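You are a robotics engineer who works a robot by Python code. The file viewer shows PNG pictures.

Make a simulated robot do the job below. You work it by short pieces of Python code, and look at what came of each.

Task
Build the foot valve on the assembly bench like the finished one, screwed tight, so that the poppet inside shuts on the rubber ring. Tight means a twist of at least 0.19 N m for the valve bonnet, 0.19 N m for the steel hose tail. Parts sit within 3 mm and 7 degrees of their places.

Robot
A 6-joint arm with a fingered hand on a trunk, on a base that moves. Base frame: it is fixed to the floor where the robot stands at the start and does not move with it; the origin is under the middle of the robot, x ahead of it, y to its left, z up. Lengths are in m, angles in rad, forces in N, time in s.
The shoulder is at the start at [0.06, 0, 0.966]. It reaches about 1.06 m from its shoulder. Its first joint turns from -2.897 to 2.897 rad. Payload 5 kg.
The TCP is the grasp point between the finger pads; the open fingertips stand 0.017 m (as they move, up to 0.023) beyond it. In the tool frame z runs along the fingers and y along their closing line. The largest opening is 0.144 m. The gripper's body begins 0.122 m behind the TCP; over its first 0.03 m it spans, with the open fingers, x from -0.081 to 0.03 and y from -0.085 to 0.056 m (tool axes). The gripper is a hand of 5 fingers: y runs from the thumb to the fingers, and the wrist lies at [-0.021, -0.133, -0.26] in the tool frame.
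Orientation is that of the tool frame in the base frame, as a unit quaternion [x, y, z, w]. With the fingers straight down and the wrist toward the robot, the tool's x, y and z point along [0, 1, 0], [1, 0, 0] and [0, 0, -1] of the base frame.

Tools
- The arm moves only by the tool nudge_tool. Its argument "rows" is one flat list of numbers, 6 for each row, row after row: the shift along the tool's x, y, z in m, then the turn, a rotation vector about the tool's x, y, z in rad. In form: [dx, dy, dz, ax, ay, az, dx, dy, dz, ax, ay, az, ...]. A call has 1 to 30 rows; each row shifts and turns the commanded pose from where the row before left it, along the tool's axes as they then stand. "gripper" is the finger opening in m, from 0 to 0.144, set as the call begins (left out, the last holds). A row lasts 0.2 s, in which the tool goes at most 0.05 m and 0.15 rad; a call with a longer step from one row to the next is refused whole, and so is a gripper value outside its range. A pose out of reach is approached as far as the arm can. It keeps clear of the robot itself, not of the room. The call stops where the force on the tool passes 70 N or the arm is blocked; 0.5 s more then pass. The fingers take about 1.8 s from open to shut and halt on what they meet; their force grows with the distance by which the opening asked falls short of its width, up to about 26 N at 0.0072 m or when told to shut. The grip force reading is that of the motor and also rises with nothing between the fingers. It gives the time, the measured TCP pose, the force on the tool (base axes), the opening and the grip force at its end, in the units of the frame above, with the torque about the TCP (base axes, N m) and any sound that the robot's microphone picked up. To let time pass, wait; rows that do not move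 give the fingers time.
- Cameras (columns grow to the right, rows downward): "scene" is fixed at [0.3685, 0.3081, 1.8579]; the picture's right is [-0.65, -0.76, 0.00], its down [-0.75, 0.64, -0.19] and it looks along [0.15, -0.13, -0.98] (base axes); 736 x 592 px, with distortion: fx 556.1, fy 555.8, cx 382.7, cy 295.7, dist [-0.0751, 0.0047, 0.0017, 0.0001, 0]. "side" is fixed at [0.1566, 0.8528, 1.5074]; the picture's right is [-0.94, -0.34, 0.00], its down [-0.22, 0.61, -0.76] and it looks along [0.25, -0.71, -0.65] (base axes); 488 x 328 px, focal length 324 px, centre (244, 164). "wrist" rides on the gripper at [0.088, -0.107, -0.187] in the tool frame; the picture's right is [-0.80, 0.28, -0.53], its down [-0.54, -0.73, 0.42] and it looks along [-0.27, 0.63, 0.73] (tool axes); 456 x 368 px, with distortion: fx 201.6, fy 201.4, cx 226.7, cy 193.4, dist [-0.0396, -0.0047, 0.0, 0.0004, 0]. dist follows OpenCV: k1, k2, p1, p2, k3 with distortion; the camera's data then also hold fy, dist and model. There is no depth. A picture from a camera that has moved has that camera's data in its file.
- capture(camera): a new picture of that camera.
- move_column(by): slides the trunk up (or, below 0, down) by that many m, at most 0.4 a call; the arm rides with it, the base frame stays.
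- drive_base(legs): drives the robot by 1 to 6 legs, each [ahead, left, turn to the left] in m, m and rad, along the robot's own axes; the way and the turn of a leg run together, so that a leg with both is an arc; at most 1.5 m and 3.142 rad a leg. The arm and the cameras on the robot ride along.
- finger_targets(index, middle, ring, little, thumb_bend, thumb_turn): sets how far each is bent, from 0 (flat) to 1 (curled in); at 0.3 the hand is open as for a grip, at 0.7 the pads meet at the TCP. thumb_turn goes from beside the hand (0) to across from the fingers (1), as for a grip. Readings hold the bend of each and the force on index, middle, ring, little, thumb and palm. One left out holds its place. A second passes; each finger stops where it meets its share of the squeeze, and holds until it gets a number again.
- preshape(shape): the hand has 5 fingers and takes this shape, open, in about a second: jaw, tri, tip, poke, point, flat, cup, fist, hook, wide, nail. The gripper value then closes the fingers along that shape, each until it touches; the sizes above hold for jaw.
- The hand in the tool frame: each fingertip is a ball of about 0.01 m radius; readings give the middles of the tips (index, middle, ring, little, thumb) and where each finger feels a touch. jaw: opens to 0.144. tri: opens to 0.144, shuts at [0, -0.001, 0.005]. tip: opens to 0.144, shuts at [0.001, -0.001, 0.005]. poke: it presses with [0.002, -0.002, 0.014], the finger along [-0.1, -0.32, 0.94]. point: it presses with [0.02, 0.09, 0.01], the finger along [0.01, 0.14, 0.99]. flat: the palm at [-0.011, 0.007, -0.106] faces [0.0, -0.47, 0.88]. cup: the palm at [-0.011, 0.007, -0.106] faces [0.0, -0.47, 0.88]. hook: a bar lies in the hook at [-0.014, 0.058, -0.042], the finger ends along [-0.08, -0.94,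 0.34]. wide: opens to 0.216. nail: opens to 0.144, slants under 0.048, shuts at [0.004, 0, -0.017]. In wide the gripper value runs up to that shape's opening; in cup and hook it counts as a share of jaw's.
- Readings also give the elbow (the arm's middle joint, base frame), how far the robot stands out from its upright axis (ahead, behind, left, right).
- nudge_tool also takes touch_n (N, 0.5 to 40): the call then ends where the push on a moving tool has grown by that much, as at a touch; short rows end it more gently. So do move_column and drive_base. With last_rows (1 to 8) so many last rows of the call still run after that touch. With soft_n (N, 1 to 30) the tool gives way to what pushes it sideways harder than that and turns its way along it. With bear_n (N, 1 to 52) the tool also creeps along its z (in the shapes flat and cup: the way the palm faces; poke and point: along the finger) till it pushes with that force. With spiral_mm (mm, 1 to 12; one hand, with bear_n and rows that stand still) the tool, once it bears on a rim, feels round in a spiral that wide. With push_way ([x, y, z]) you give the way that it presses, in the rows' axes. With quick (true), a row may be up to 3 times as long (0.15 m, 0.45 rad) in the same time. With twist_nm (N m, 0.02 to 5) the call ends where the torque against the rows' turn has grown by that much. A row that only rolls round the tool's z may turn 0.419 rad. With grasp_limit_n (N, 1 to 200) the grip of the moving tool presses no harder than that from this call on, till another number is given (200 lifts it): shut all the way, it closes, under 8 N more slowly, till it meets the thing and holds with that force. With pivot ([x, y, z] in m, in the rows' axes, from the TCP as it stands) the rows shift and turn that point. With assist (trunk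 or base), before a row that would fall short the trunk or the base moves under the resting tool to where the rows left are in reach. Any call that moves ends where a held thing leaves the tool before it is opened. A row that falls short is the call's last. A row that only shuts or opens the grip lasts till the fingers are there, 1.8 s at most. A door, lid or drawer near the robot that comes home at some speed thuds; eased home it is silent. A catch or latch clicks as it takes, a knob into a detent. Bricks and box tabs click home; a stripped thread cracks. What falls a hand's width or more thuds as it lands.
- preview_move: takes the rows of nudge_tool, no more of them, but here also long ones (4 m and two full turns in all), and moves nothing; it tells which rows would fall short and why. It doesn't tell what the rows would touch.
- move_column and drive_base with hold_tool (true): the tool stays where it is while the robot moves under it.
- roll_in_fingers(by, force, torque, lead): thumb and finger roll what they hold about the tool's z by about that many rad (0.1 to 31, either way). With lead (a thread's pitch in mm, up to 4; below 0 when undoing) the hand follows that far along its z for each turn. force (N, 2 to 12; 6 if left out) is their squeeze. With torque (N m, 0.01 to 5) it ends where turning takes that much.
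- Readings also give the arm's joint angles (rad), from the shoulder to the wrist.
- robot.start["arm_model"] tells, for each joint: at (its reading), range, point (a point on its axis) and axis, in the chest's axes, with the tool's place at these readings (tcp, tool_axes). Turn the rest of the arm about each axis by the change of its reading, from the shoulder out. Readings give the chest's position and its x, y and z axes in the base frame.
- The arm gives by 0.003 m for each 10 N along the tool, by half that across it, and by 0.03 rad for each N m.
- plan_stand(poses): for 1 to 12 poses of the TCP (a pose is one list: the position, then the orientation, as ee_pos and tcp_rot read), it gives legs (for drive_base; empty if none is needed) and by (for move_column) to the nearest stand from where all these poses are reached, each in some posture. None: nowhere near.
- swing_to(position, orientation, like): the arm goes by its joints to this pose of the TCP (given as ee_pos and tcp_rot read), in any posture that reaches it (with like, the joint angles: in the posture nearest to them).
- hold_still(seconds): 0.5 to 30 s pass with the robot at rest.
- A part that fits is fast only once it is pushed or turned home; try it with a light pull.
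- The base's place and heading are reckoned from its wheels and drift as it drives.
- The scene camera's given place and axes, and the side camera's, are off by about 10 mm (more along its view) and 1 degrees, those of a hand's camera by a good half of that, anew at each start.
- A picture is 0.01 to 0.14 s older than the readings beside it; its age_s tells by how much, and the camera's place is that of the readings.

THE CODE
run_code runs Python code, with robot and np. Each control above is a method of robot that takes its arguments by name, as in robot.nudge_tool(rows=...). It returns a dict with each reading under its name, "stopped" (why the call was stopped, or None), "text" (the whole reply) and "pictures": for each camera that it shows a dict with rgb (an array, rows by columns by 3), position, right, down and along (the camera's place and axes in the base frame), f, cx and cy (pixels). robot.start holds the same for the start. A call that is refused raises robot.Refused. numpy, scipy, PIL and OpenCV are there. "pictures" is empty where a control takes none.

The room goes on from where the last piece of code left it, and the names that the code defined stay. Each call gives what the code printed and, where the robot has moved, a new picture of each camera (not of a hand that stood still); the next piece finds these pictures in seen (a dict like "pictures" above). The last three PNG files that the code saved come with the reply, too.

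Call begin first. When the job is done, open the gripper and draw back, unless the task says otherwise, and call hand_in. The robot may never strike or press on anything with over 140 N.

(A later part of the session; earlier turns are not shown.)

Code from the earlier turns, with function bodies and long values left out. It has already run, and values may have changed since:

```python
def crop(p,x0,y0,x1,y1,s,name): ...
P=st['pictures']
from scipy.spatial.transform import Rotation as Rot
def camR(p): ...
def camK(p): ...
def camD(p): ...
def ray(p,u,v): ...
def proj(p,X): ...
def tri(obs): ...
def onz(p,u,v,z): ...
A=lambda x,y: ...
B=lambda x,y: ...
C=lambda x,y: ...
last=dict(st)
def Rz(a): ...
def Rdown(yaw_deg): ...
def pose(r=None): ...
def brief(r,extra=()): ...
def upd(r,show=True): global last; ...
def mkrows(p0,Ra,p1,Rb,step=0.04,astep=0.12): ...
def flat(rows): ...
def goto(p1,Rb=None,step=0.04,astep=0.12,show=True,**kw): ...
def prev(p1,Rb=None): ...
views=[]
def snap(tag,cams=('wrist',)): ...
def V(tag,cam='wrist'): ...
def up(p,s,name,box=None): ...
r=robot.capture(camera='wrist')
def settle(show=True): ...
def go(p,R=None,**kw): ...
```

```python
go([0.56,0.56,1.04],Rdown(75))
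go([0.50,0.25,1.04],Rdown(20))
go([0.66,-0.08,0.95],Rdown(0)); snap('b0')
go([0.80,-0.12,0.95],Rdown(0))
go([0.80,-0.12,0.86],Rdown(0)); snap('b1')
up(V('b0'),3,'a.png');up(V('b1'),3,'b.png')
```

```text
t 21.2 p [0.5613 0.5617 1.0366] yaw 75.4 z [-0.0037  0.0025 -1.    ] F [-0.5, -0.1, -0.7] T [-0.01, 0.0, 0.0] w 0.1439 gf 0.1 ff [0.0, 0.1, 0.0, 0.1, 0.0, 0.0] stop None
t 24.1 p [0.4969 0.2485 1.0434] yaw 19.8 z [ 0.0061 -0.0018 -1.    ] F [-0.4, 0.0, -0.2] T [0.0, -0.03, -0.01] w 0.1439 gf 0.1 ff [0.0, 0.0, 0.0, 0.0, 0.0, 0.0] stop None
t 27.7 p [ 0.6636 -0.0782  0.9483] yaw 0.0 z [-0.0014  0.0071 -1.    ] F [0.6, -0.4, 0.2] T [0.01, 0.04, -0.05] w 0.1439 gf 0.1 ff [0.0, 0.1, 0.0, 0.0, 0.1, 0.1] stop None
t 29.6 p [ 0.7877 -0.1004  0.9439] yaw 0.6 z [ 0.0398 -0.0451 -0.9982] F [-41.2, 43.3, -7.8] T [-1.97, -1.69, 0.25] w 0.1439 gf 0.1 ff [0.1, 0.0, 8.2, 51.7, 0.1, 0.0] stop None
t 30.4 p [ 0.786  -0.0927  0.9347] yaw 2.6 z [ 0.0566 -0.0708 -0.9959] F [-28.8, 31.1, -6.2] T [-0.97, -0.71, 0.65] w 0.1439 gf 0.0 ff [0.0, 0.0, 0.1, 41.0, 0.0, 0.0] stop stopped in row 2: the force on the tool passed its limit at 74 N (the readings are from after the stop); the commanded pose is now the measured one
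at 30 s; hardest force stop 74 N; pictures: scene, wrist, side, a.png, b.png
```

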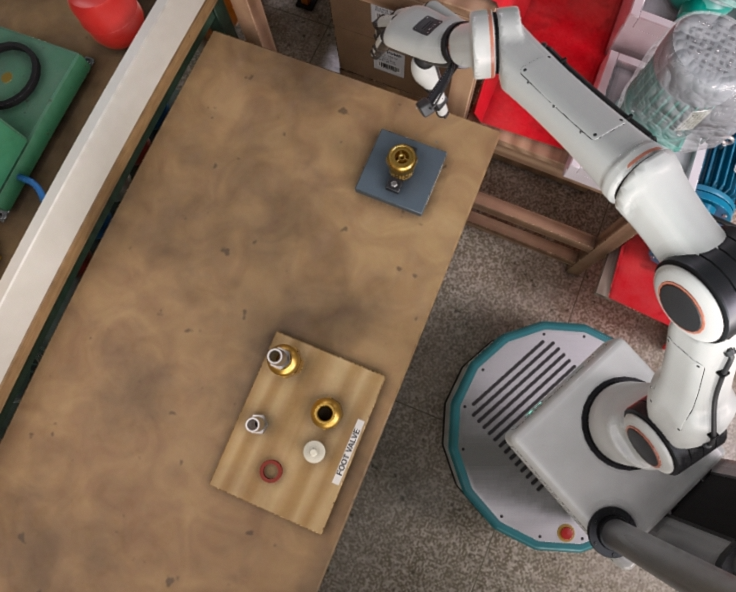

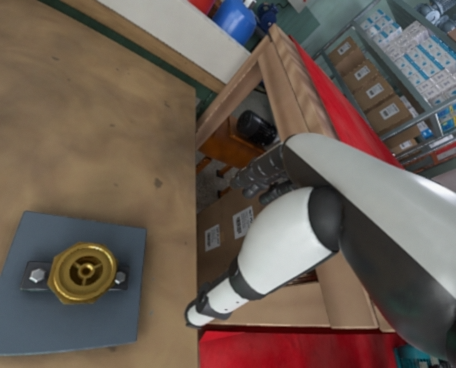

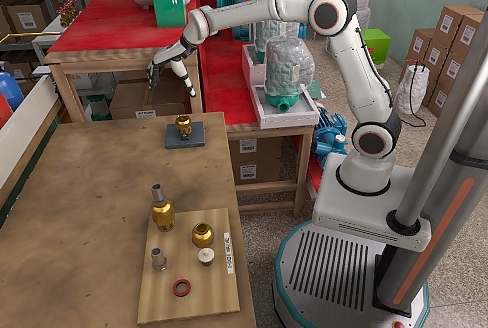

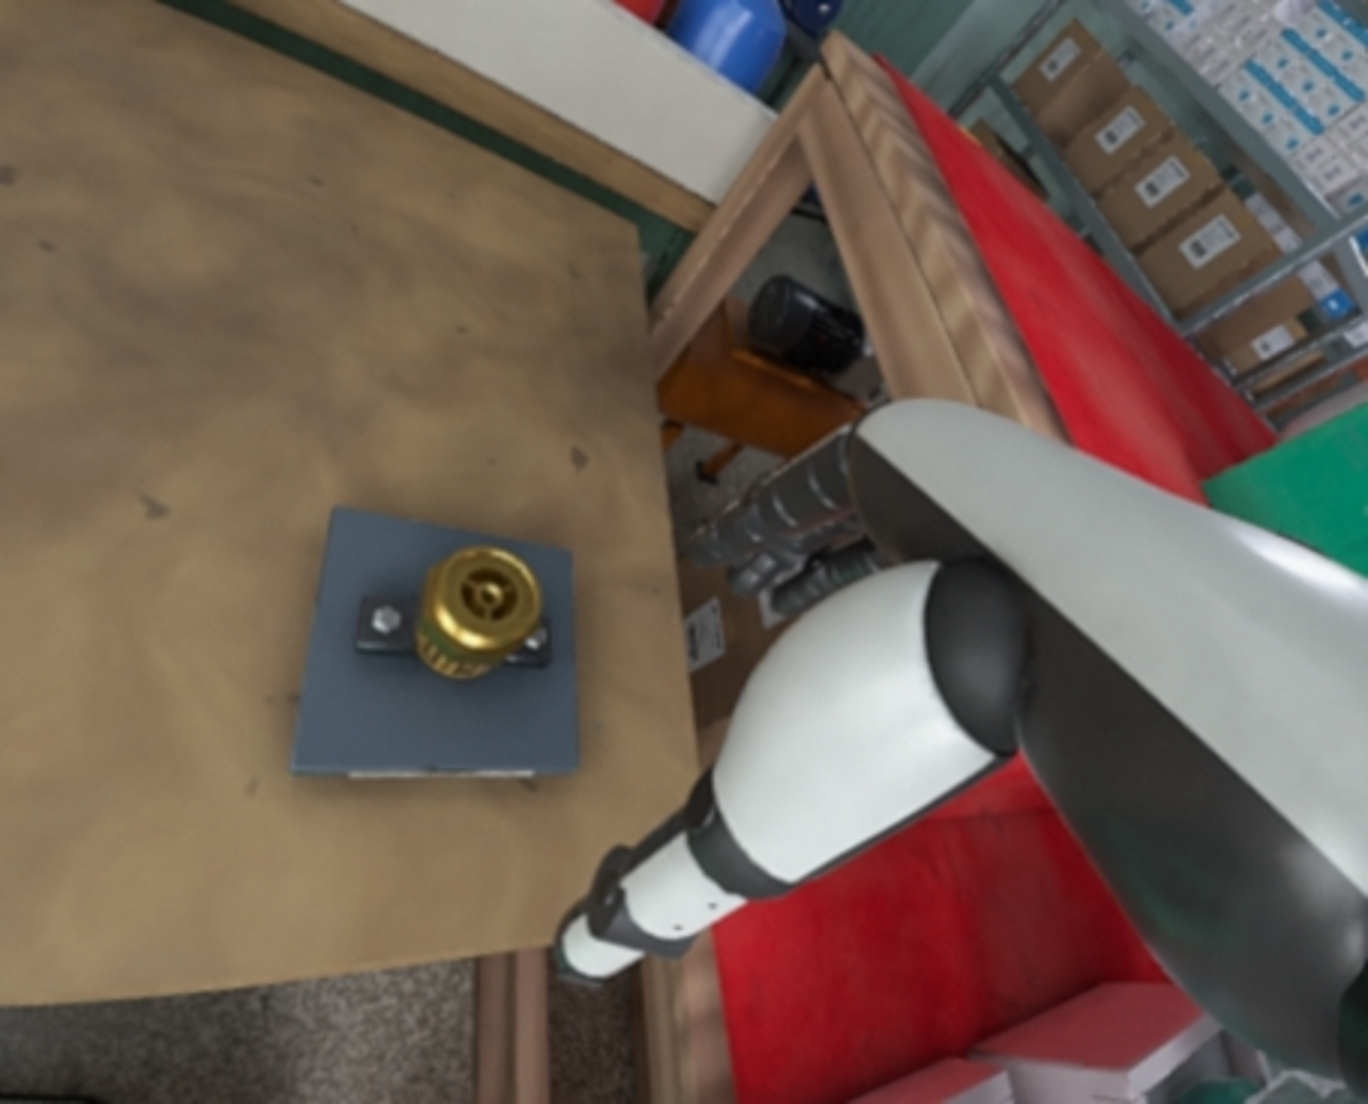

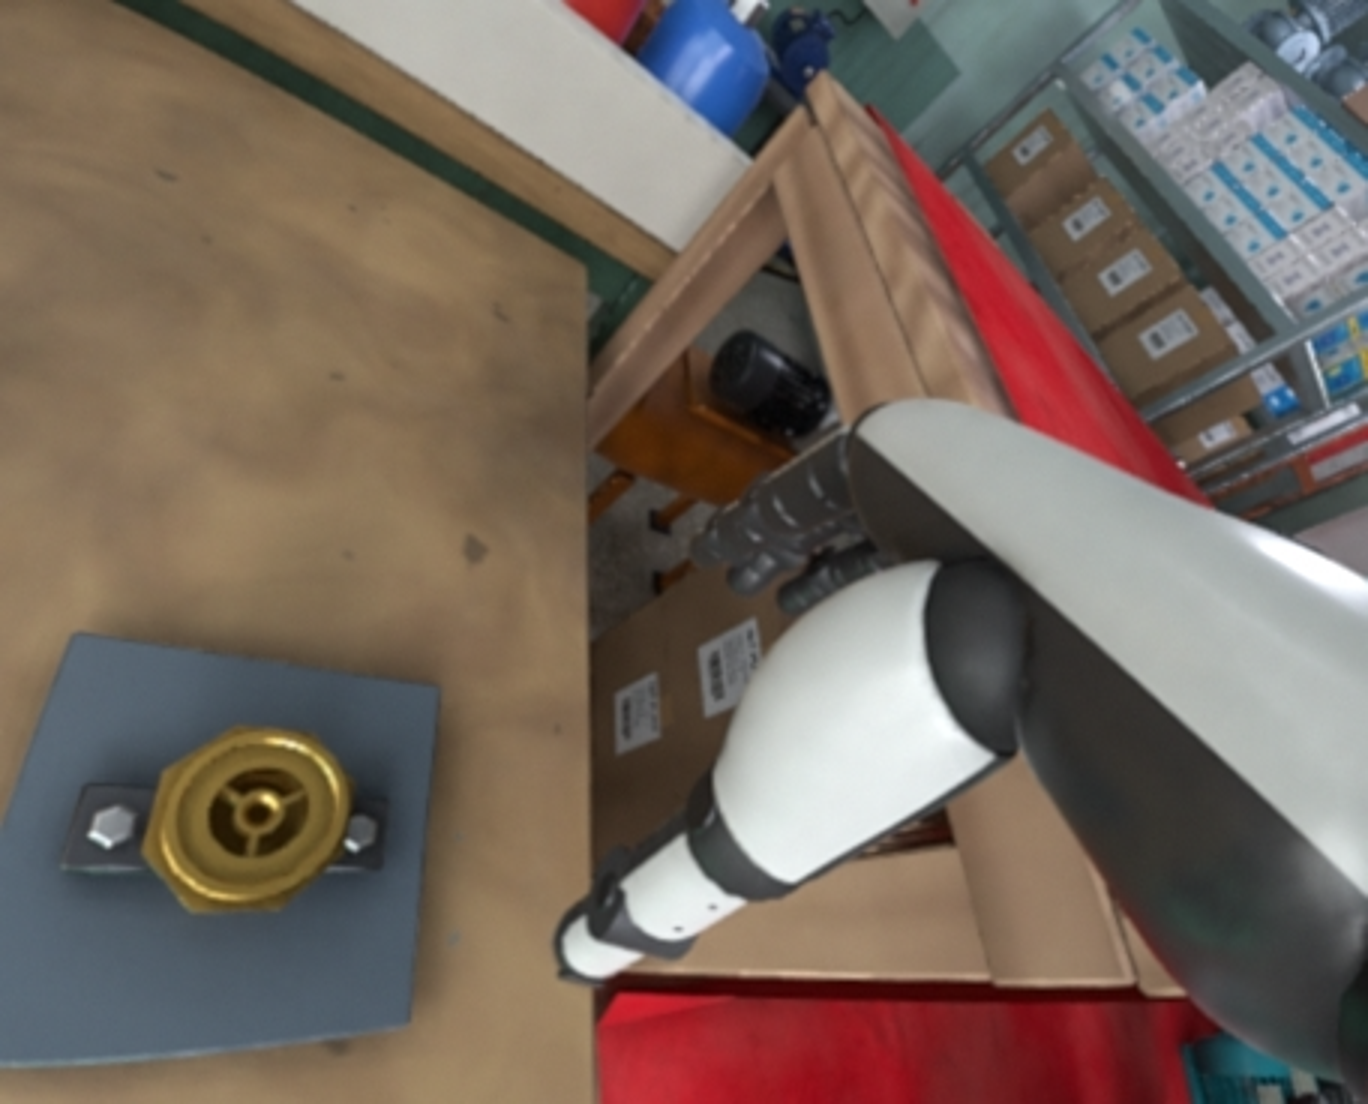

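```python
p,R=pose()
r=goto(p+np.array([-0.03,0.04,0.0]),R,step=0.02)
def go(p,R=None,**kw):
    r=goto(p,R,show=False,**kw)
    if r['stopped'] or np.linalg.norm(r['contact_force'])>6:
        brief(r); raise RuntimeError('contact or stop')
    return settle()
go([0.74,-0.04,0.95],Rdown(5)); snap('b2')
print(last['text'])
up(V('b2'),3,'a.png')
```

```text
t 32.1 p [ 0.7653 -0.0625  0.9404] yaw 0.9 z [ 0.0456 -0.0421 -0.9981] F [0.3, 0.2, -0.6] T [0.01, -0.02, 0.02] w 0.1391 gf 0.0 ff [0.1, 0.0, 0.0, 0.0, 0.1, 0.0] stop None
t 33.5 p [ 0.7406 -0.0423  0.9506] yaw 5.4 z [-0.0027 -0.003  -1.    ] F [0.2, -0.5, 0.1] T [-0.05, 0.02, -0.01] w 0.1391 gf 0.0 ff [0.0, 0.0, 0.0, 0.0, 0.1, 0.0] stop None
clock: 33.5
ee_pos: [0.7406, -0.0423, 0.9506]
tcp_rot: [0.673, 0.74, -0.002, 0.0]
contact_force: [0.2, -0.5, 0.1]
mean force: [0.15, 0.15, -0.13]
wrist_torque: [-0.05, 0.02, -0.01]
grip_width: 0.1391
gripper_force: 0.0
shape: jaw
bend: [0.3, 0.3, 0.3, 0.34, 0.31, 0.97]
finger forces: [0.0, 0.0, 0.0, 0.0, 0.1, 0.0]
fingertips: [[0.0087, 0.0815, 0.0049], [-0.0156, 0.0815, 0.0064], [-0.039, 0.0833, -0.0008], [-0.0594, 0.0758, -0.0232], [0.0, -0.0827, 0.0027]]
joint angles: [0.138, 0.321, 0.0, 1.532, 0.019, 0.778, -0.565]
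elbow: [0.2103, -0.0195, 1.2901]
trunk travel left (down, up): [-0.375, 0.215]
robot x, y, heading: [0.0001, 0.0013, 0.007]
stands out: [0.85, 0.319, 0.319, 0.319]
chest position: [0.0009, 0.0003, 0.9657]
chest axes: [[1.0, 0.0, -0.0013], [0.0, 1.0, -0.0002], [0.0013, 0.0002, 1.0]]
stops so far: 1, the hardest at 74 N
at 34 s; pictures: scene, wrist, side, a.png
```

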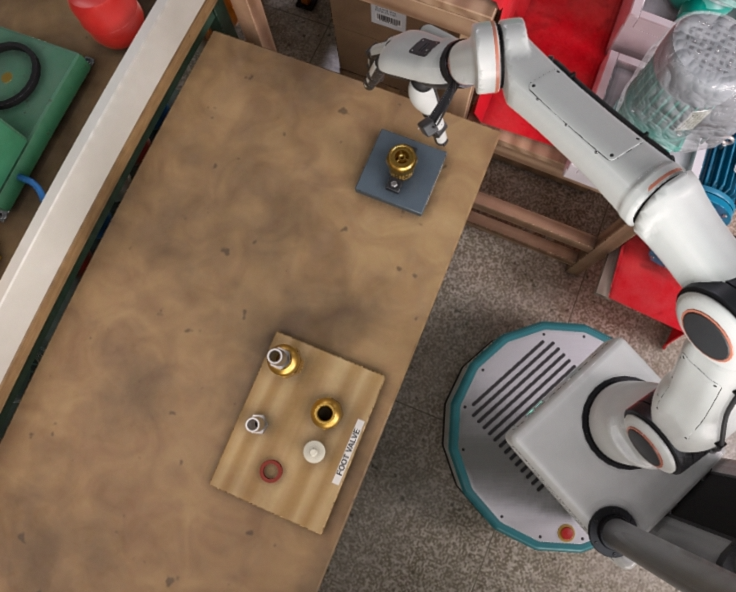

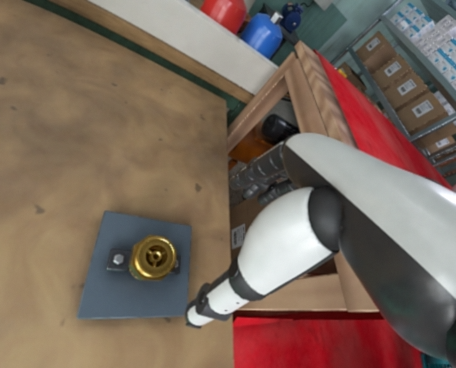

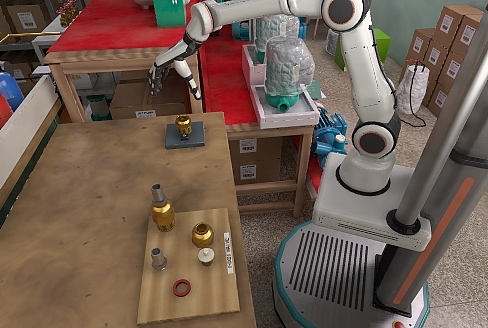

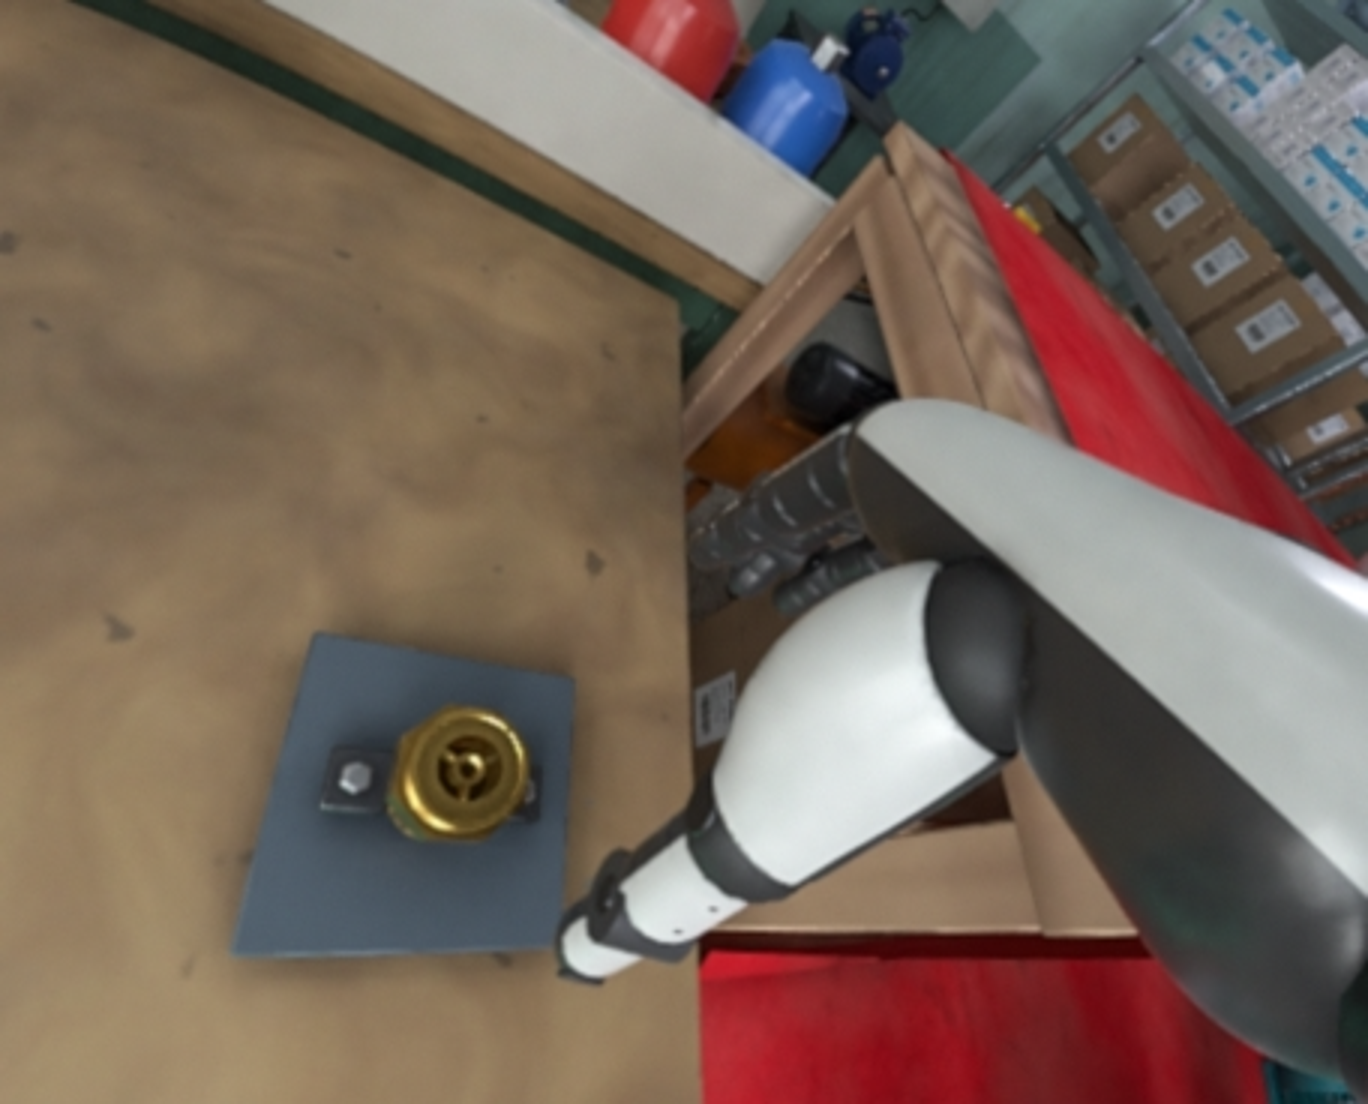

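```python
mb=np.array([0.891,0.454]);nb=np.array([0.454,-0.891])
X=onz(P['scene'],215,31,0.775);print('back corner',X,mb@X[:2],nb@X[:2])
X,e=tri([(P['scene'],497,8),(P['side'],199,51)]);print('table corner',X,e,mb@X[:2],nb@X[:2])
print('body',mb@[0.706,-0.025],nb@[0.706,-0.025])
print(np.abs(seen['scene']['rgb'][320:550,440:520].astype(float)-P['scene']['rgb'][320:550,440:520]).mean())
go([0.74,0.0,0.95],Rdown(30))
go([0.82,0.035,0.95],Rdown(60))
r=goto([0.82,0.035,0.86],Rdown(60),touch_n=5); settle(); snap('b3')
up(V('b3'),3,'a.png')
```

```text
back corner [1.2408 0.0622 0.775 ] 1.1338389113076819 0.5079053636320738
table corner [ 0.7653 -0.3038  0.9986] [np.float64(0.002401439600005859), np.float64(0.0024014396000058176)] 0.5439043399913176 0.6181303414238365
body 0.617696 0.34279899999999996
2.4892028985507246
t 35.4 p [ 0.7387 -0.0005  0.9495] yaw 29.9 z [ 0.0017 -0.001  -1.    ] F [0.0, -0.8, -0.4] T [0.01, 0.02, -0.02] w 0.1391 gf 0.1 ff [0.1, 0.0, 0.0, 0.0, 0.0, 0.0] stop None
t 37.5 p [0.8219 0.0391 0.9518] yaw 59.7 z [ 0.0019 -0.0005 -1.    ] F [0.1, -0.3, -0.3] T [-0.02, -0.02, 0.02] w 0.1391 gf 0.0 ff [0.0, 0.0, 0.0, 0.0, 0.0, 0.1] stop None
t 41.7 p [0.8196 0.0357 0.8612] yaw 60.0 z [-0.0053  0.0035 -1.    ] F [0.5, -0.7, 0.2] T [-0.01, -0.02, -0.01] w 0.1391 gf 0.1 ff [0.0, 0.0, 0.0, 0.0, 0.0, 0.1] stop None
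t 42.3 p [0.8196 0.0356 0.8615] yaw 60.0 z [-0.0053  0.0035 -1.    ] F [-0.1, -1.6, 0.6] T [0.02, 0.0, 0.02] w 0.1391 gf 0.0 ff [0.0, 0.0, 0.1, 0.1, 0.0, 0.0] stop None
at 42 s; pictures: scene, wrist, side, a.png
```

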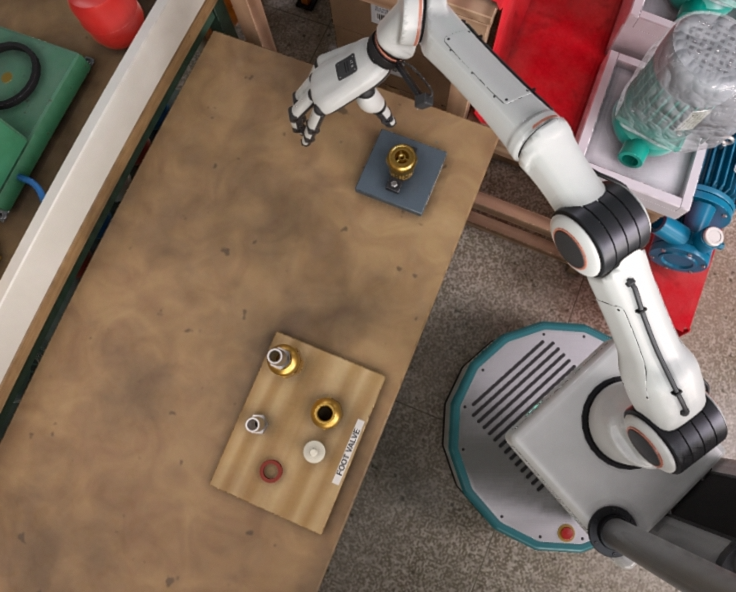

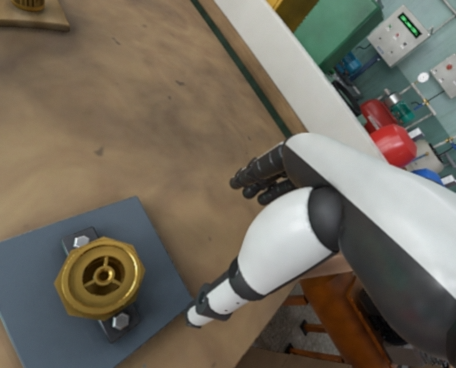

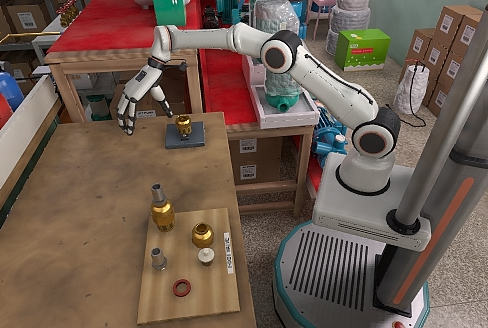

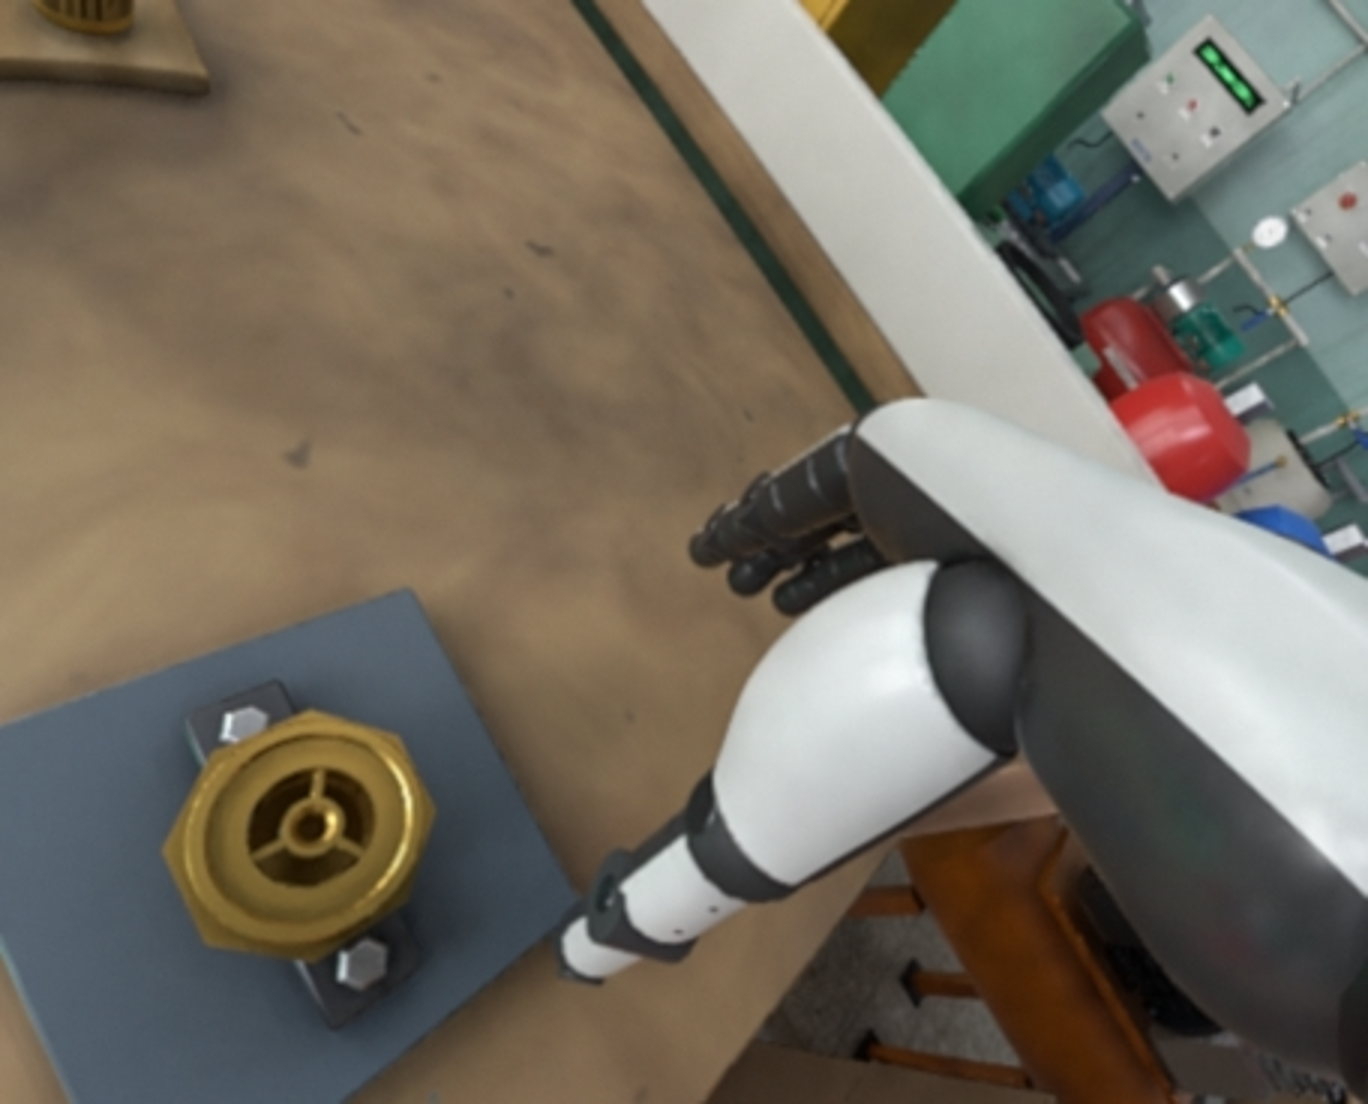

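```python
go([0.82,0.035,0.96],Rdown(60))
go([0.66,0.05,0.96],Rdown(10))
prev([0.57,0.06,0.96],Rdown(-50))
go([0.57,0.06,0.96],Rdown(-50)); snap('b4')
r=goto([0.57,0.06,0.83],Rdown(-50),touch_n=5); settle(); snap('b5')
print(last['text'])
up(V('b4'),3,'a.png');up(V('b5'),3,'b.png')
```

```text
t 43.9 p [0.8186 0.0339 0.9602] yaw 60.2 z [-0.0009  0.0044 -1.    ] F [-0.2, 0.3, -0.1] T [-0.01, 0.02, -0.06] w 0.1391 gf 0.1 ff [0.0, 0.0, 0.0, 0.0, 0.1, 0.0] stop None
t 47.2 p [0.6598 0.0478 0.958 ] yaw 10.0 z [ 0.0015 -0.0013 -1.    ] F [0.5, 0.4, -0.5] T [0.02, 0.02, -0.03] w 0.1391 gf 0.0 ff [0.0, 0.1, 0.0, 0.0, 0.1, 0.0] stop None
every row is in reach
fingertips at the last pose, as now bent (base frame): [[0.628, 0.004, 0.955], [0.61, -0.013, 0.954], [0.593, -0.028, 0.961], [0.571, -0.036, 0.984], [0.516, 0.124, 0.957]]
t 50.0 p [0.5703 0.0598 0.9596] yaw -50.0 z [-0.0012 -0.0026 -1.    ] F [-0.1, 0.2, 0.1] T [0.02, -0.01, -0.02] w 0.1391 gf 0.0 ff [0.1, 0.0, 0.0, 0.0, 0.0, 0.0] stop None
t 55.6 p [0.5707 0.0589 0.8327] yaw -50.0 z [-0.0012 -0.0026 -1.    ] F [-0.3, 0.1, 1.7] T [-0.11, -0.11, 0.0] w 0.1391 gf 0.0 ff [1.4, 0.0, 0.0, 0.0, 0.1, 0.1] stop None
t 56.2 p [0.5706 0.0589 0.8328] yaw -50.0 z [ 0.0014 -0.0038 -1.    ] F [-0.7, 0.0, 1.2] T [-0.04, -0.06, 0.01] w 0.1391 gf 0.1 ff [1.1, 0.0, 0.0, 0.0, 0.0, 0.1] stop None
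clock: 56.2
ee_pos: [0.5706, 0.0589, 0.8328]
tcp_rot: [0.94, 0.342, 0.0, 0.002]
contact_force: [-0.7, 0.0, 1.2]
mean force: [-0.33, -0.03, 1.27]
wrist_torque: [-0.04, -0.06, 0.01]
grip_width: 0.1391
gripper_force: 0.1
shape: jaw
bend: [0.3, 0.3, 0.3, 0.34, 0.31, 0.97]
finger forces: [1.1, 0.0, 0.0, 0.0, 0.0, 0.1]
fingertips: [[0.0078, 0.0828, 0.0042], [-0.0156, 0.0815, 0.0064], [-0.039, 0.0833, -0.0008], [-0.0594, 0.0758, -0.0232], [0.0, -0.0827, 0.0027]]
touch: [[0.0086, 0.0821, 0.0137], -, -, -, -]
joint angles: [-0.347, 0.126, 0.0, 2.1, -1.114, 1.009, 1.501]
elbow: [0.1367, 0.0286, 1.3104]
trunk travel left (down, up): [-0.375, 0.215]
robot x, y, heading: [0.0001, 0.0013, 0.007]
stands out: [0.644, 0.319, 0.319, 0.319]
chest position: [0.0001, -0.0001, 0.9658]
chest axes: [[1.0, 0.0, -0.0007], [0.0, 1.0, -0.0007], [0.0007, 0.0007, 1.0]]
stops so far: 1, the hardest at 74 N
at 56 s; pictures: scene, wrist, side, a.png, b.png
```

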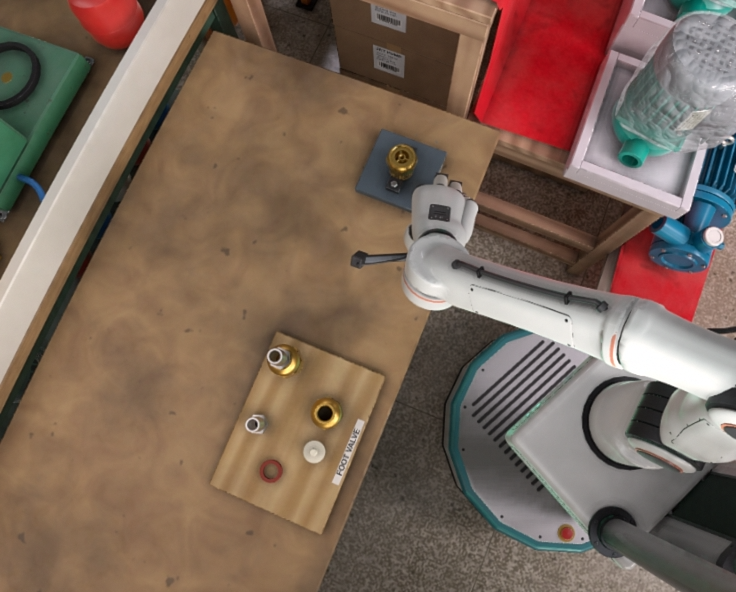

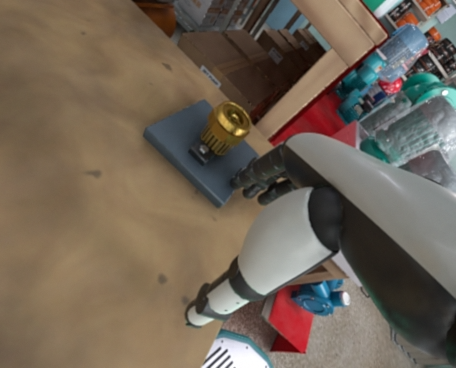

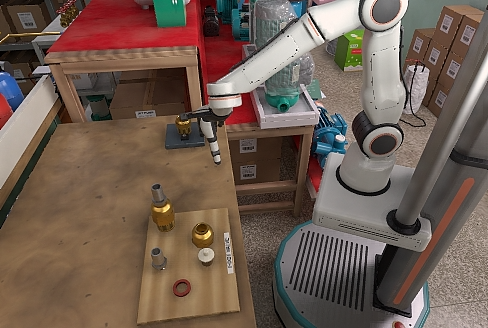

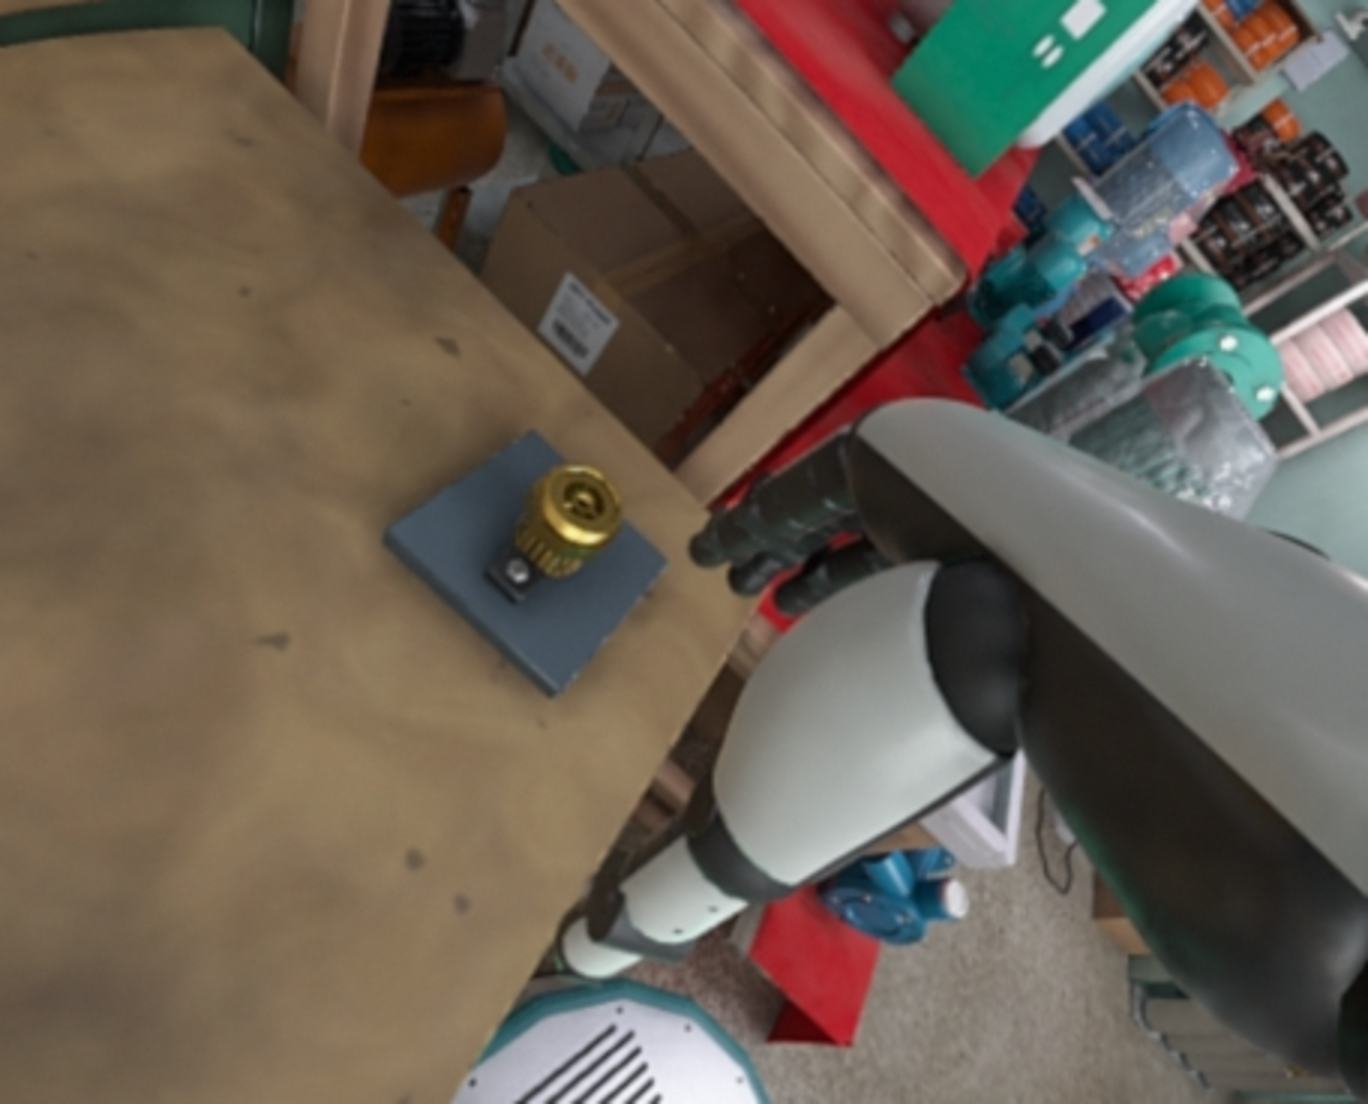

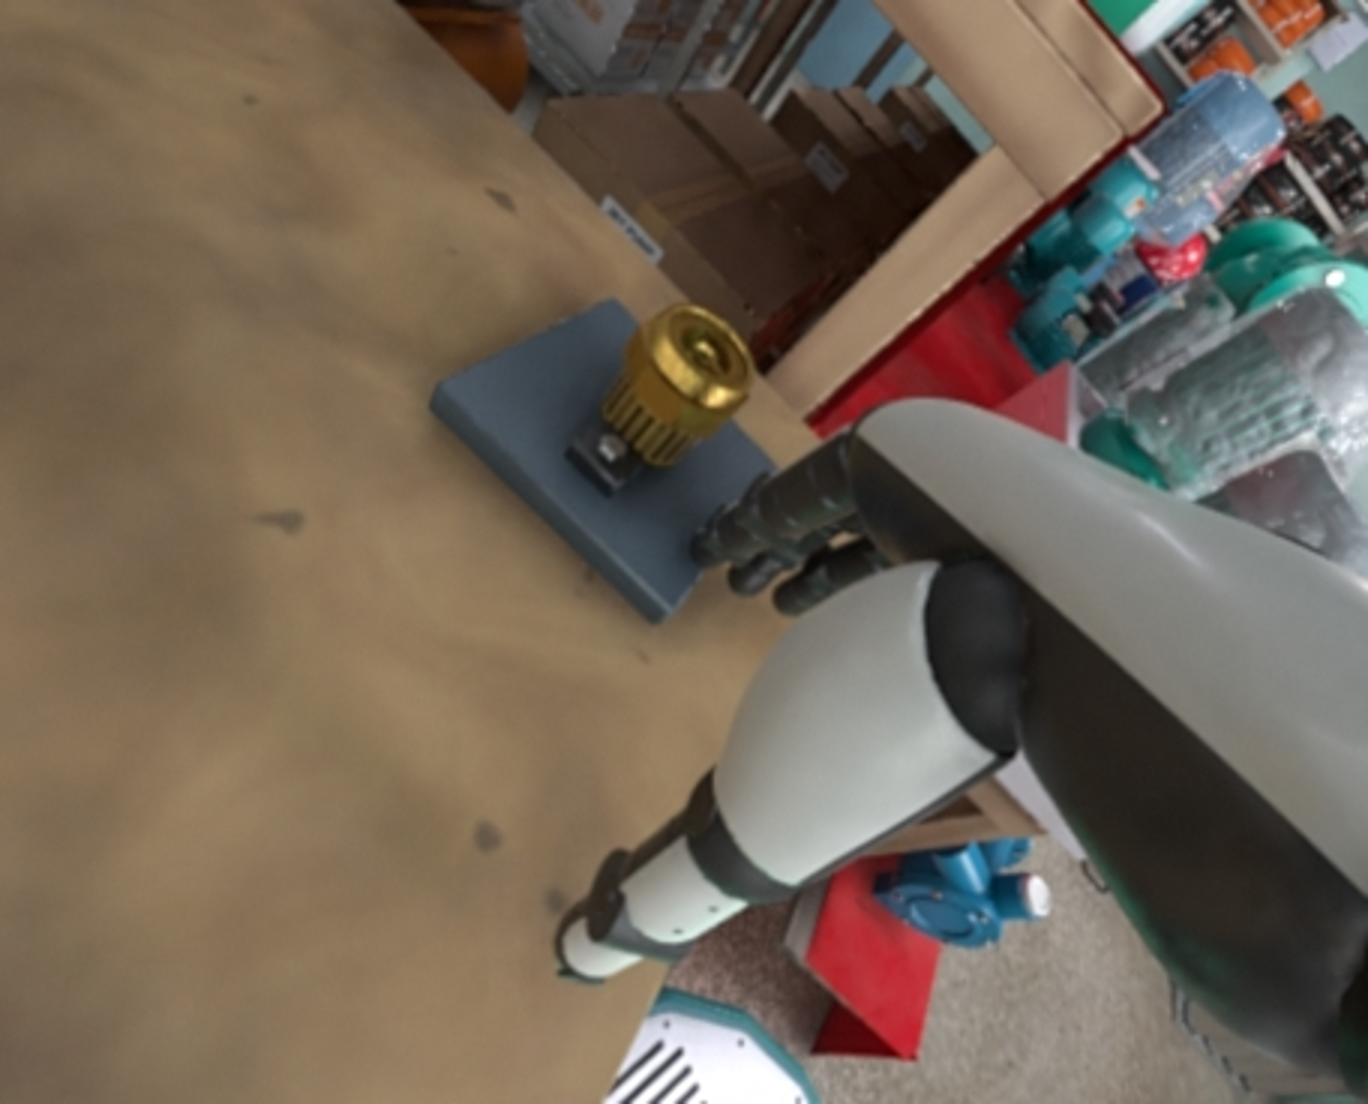

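```python
p,R=pose(); tp=p+R@np.array([0.0086,0.0821,0.0137]); print(tp)
go([0.57,0.06,0.97],Rdown(-50))
go([0.55,0.10,1.02],Rdown(0)); snap('b6')
W=lambda x,y:((x+.5)/3-.5,(y+.5)/3-.5)
obs=[]
def add(tag,d,f):
    for k,xy in d.items(): obs.append((tag,k,*f(*xy)))
add('scene',dict(ring=(357,756),poptop=(567,662),popdisc=(572,659),bonnet=(625,466),tail=(262,523),fin=(374,181),b1=(52,820),b2=(610,1070),b3=(923,283),b4=(388,60),L1=(793,494),L2=(823,507),L3=(690,829),L4=(660,813)),A)
add('scene',dict(body=(455,335),p1=(85,592),p2=(610,790),p3=(812,300),p4=(298,112),k1=(393,550)),B)
add('scene',dict(s1=(226,252),s2=(343,111),s3=(244,315),s4=(399,268),s5=(415,276),s6=(168,581),tc=(499,131),bc=(214,31)),lambda x,y:(x,y))
add('side',dict(ring=(310,937),poptop=(429,752),popdisc=(431,773),bonnet=(406,638),tail=(179,757),fin=(182,433),body=(316,93),b1=(86,1115),b2=(598,1052),b3=(537,541),p1=(227,233),p2=(424,222),p3=(416,107),p4=(235,121),tc=(516,61),s2=(118,139),s4=(432,334),s5=(478,331),s3=(18,597),L1=(519,664),L2=(544,662),L3=(567,867),L4=(541,870),k1=(322,178)),C)
add('v1',dict(ring=(558,471),popdisc=(617,582),bonnet=(731,626),tail=(713,444),b1=(537,347),b2=(329,543),L4=(499,622),L3=(486,643),L2=(667,757),L1=(676,739),s6=(389,374)),W)
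add('v2',dict(ring=(392,241),popdisc=(439,345),poptop=(449,318),bonnet=(589,410),tail=(587,216),fin=(878,250),b1=(386,127),b2=(43,260),b3=(652,690),L4=(274,380),L3=(250,397),L2=(502,574),L1=(516,552),s6=(186,121)),W)
add('v3',dict(popdisc=(128,636),poptop=(123,620),bonnet=(338,580),tail=(125,333),fin=(503,229),b3=(562,731),L4=(8,807),L3=(10,846),L2=(382,766),L1=(377,736),s3=(556,258)),W)
add('v4',dict(ring=(427,631),popdisc=(346,738),poptop=(348,730),bonnet=(390,861),tail=(557,691),b1=(530,541),b2=(187,556),L4=(236,698),L3=(208,701),L2=(237,937),L1=(266,929),s6=(383,492)),W)
add('v5',dict(ring=(260,711),popdisc=(68,931),poptop=(54,932),tail=(457,826),b1=(452,561),s6=(220,490)),W)
add('b0',dict(body=(487,593),p1=(293,771),p2=(579,770),p3=(571,550),p4=(334,507),k1=(386,619),s2=(579,457),bc=(638,224)),W)
# b0 plate order is checked below by residuals
obs=[o for o in obs if o[0]!='b0']
add('b0',dict(body=(487,593),p2=(293,771),p3=(579,770),p4=(571,550),p1=(334,507),k1=(386,619),s2=(579,457),bc=(638,224)),W)
add('b2',dict(body=(463,769),p2=(234,952),p4=(575,679),p1=(316,633),k1=(355,776),s2=(594,562),bc=(679,299)),W)
add('b3',dict(body=(302,838),p1=(409,588),k1=(245,723),k2=(361,964)),W)
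add('b4',dict(body=(583,502),p1=(385,534),p2=(555,686),p3=(667,562),p4=(534,430),k1=(518,570),s2=(448,345),s4=(415,859),s5=(461,904),bc=(225,29)),W)
add('b5',dict(body=(708,349),p1=(438,385),p2=(669,606),p4=(613,298),k1=(613,445),s2=(501,199),s4=(487,836),s5=(556,901)),W)
from scipy.optimize import least_squares
def rawcam(tag): return P[tag] if tag in('scene','side') else V(tag)
def adj(p,d):
    q=dict(p);R=camR(p);R2=R@Rot.from_rotvec(d[3:6]).as_matrix()
    q['position']=np.array(p['position'])+R@d[:3];q['right'],q['down'],q['along']=R2.T;return q
def BA(obs,extra=None,spose=(0.0007,0.002),verbose=True):
    tags=sorted({o[0] for o in obs}-{'scene','side'});names=sorted({o[1] for o in obs})
    names=[n for n in names if sum(o[1]==n for o in obs)>1]; ob=[o for o in obs if o[1] in names]
    X0=np.array([tri([(rawcam(o[0]),o[2],o[3]) for o in ob if o[1]==n])[0] for n in names])
    nt=len(tags)
    def unpack(x):
        cams={'scene':adj(P['scene'],x[6:12]),'side':adj(P['side'],x[12:18])}
        for i,t in enumerate(tags): cams[t]=adj(adj(V(t),x[:6]),x[18+6*i:24+6*i])
        return cams,dict(zip(names,x[18+6*nt:].reshape(-1,3)))
    by={t:[o for o in ob if o[0]==t] for t in tags+['scene','side']}
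    def res(x,det=False):
        cams,X=unpack(x);r=[];D=[]
        for t,os in by.items():
            e=proj(cams[t],[X[o[1]] for o in os])-np.array([o[2:4] for o in os]);r.append((e/np.array([[o[4] if len(o)>4 else 0.5] for o in os])).ravel())
            D+=[(t,o[1],ee) for o,ee in zip(os,e)]
        if det: return D
        r.append(x[:6]/[.006,.006,.006,.01,.01,.01]);r.append(x[6:18]/np.tile([.01,.01,.02,.017,.017,.017],2))
        r.append(x[18:18+6*nt]/np.tile([spose[0]]*3+[spose[1]]*3,nt))
        if extra: r.append(np.array(extra(X)))
        return np.concatenate(r)
    s=least_squares(res,np.r_[np.zeros(18+6*nt),X0.ravel()],loss='soft_l1',x_scale=0.01)
    cams,X=unpack(s.x)
    if verbose:
        D=res(s.x,True);print('rms',np.sqrt(np.mean([d[2]@d[2] for d in D])))
        for d in D:
            if np.linalg.norm(d[2])>1.2: print(d)
        print(s.x[:18].reshape(3,6)); print(dict(zip(tags,s.x[18:18+6*nt].reshape(-1,6))))
    return s.x,cams,X
x,cams,X=BA(obs)
for k,v in X.items(): print(k,v)
```

```text
[0.63   0.0015 0.8194]
t 58.2 p [0.5694 0.0596 0.9682] yaw -50.0 z [-0.0019 -0.0007 -1.    ] F [-1.2, 1.0, 0.3] T [0.03, -0.01, 0.0] w 0.1391 gf 0.1 ff [0.0, 0.0, 0.1, 0.1, 0.1, 0.1] stop None
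t 60.8 p [0.5504 0.1003 1.0195] yaw -0.0 z [ 0.0042  0.0071 -1.    ] F [-0.2, -1.1, -0.2] T [-0.02, 0.0, -0.01] w 0.1391 gf 0.1 ff [0.0, 0.1, 0.0, 0.0, 0.1, 0.0] stop None
rms 8.35363953978186
('b2', 'body', array([1.4981, 0.0664]))
('b3', 'body', array([ 0.1624, -5.121 ]))
('b4', 'p2', array([1.199 , 1.5668]))
('b5', 'p2', array([-0.3789,  1.3101]))
('v1', 'L3', array([-0.1947, -1.2423]))
('v2', 'b1', array([ 3.2091, -0.0297]))
('v3', 's3', array([-22.7186,   0.1515]))
('scene', 's6', array([ 81.2499, -48.1789]))
('side', 'p2', array([-0.4243, -1.5152]))
('side', 's3', array([  1.4776, -16.0233]))
[[ 0.0039  0.0014 -0.0017 -0.0022 -0.0032 -0.0047]
 [-0.004   0.0068  0.0219  0.003  -0.0118  0.0086]
 [-0.0007  0.0041  0.0001  0.0076 -0.0041  0.007 ]]
{'b0': array([-0.0001, -0.0003,  0.0003,  0.0005, -0.0004,  0.0001]), 'b2': array([ 0.0011,  0.0002,  0.0001, -0.0011,  0.0016, -0.0002]), 'b3': array([-0.0005, -0.0001,  0.0002, -0.0004, -0.0011, -0.0003]), 'b4': array([ 0.0011,  0.0005, -0.0011, -0.0004,  0.0004, -0.0007]), 'b5': array([-0.0006, -0.0001,  0.0002,  0.0006, -0.001 ,  0.0002]), 'v1': array([ 0.0001, -0.0001, -0.0005,  0.0003,  0.0003,  0.0007]), 'v2': array([ 0.0001,  0.0001, -0.0011,  0.0002,  0.0006,  0.0009]), 'v3': array([-0.0005, -0.0004,  0.0015,  0.0012, -0.0011, -0.0012]), 'v4': array([ 0.0001,  0.0002,  0.0005, -0.001 ,  0.0011, -0.0003]), 'v5': array([-0.0001, -0.0001, -0.0002, -0.0002, -0.0005,  0.0004])}
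L1 [0.3919 0.37   0.8155]
L2 [0.3811 0.3644 0.8139]
L3 [0.3263 0.4717 0.8133]
L4 [0.3378 0.4774 0.814 ]
b1 [0.4751 0.6475 0.8118]
b2 [0.2825 0.5489 0.8125]
b3 [0.4171 0.285  0.8122]
bc [1.2165 0.0814 0.8042]
body [ 0.6975 -0.0004  0.8828]
bonnet [0.4357 0.4061 0.8599]
fin [0.5488 0.3991 0.9605]
k1 [0.6815 0.0335 0.8388]
p1 [0.7288 0.0915 0.8202]
p2 [0.6075 0.0284 0.8185]
p3 [ 0.6694 -0.0939  0.8194]
p4 [ 0.791  -0.0306  0.8212]
popdisc [0.3978 0.4632 0.8419]
poptop [0.3977 0.4629 0.8583]
ring [0.4221 0.5467 0.82  ]
s2 [ 0.8817 -0.0024  0.8034]
s3 [0.66   0.4047 0.8686]
s4 [0.5547 0.1297 0.8029]
s5 [0.5244 0.1165 0.8032]
s6 [0.3648 0.6478 0.8028]
tail [0.5004 0.5108 0.8717]
tc [ 0.6394 -0.2156  0.7988]
at 61 s; pictures: scene, wrist, side
```

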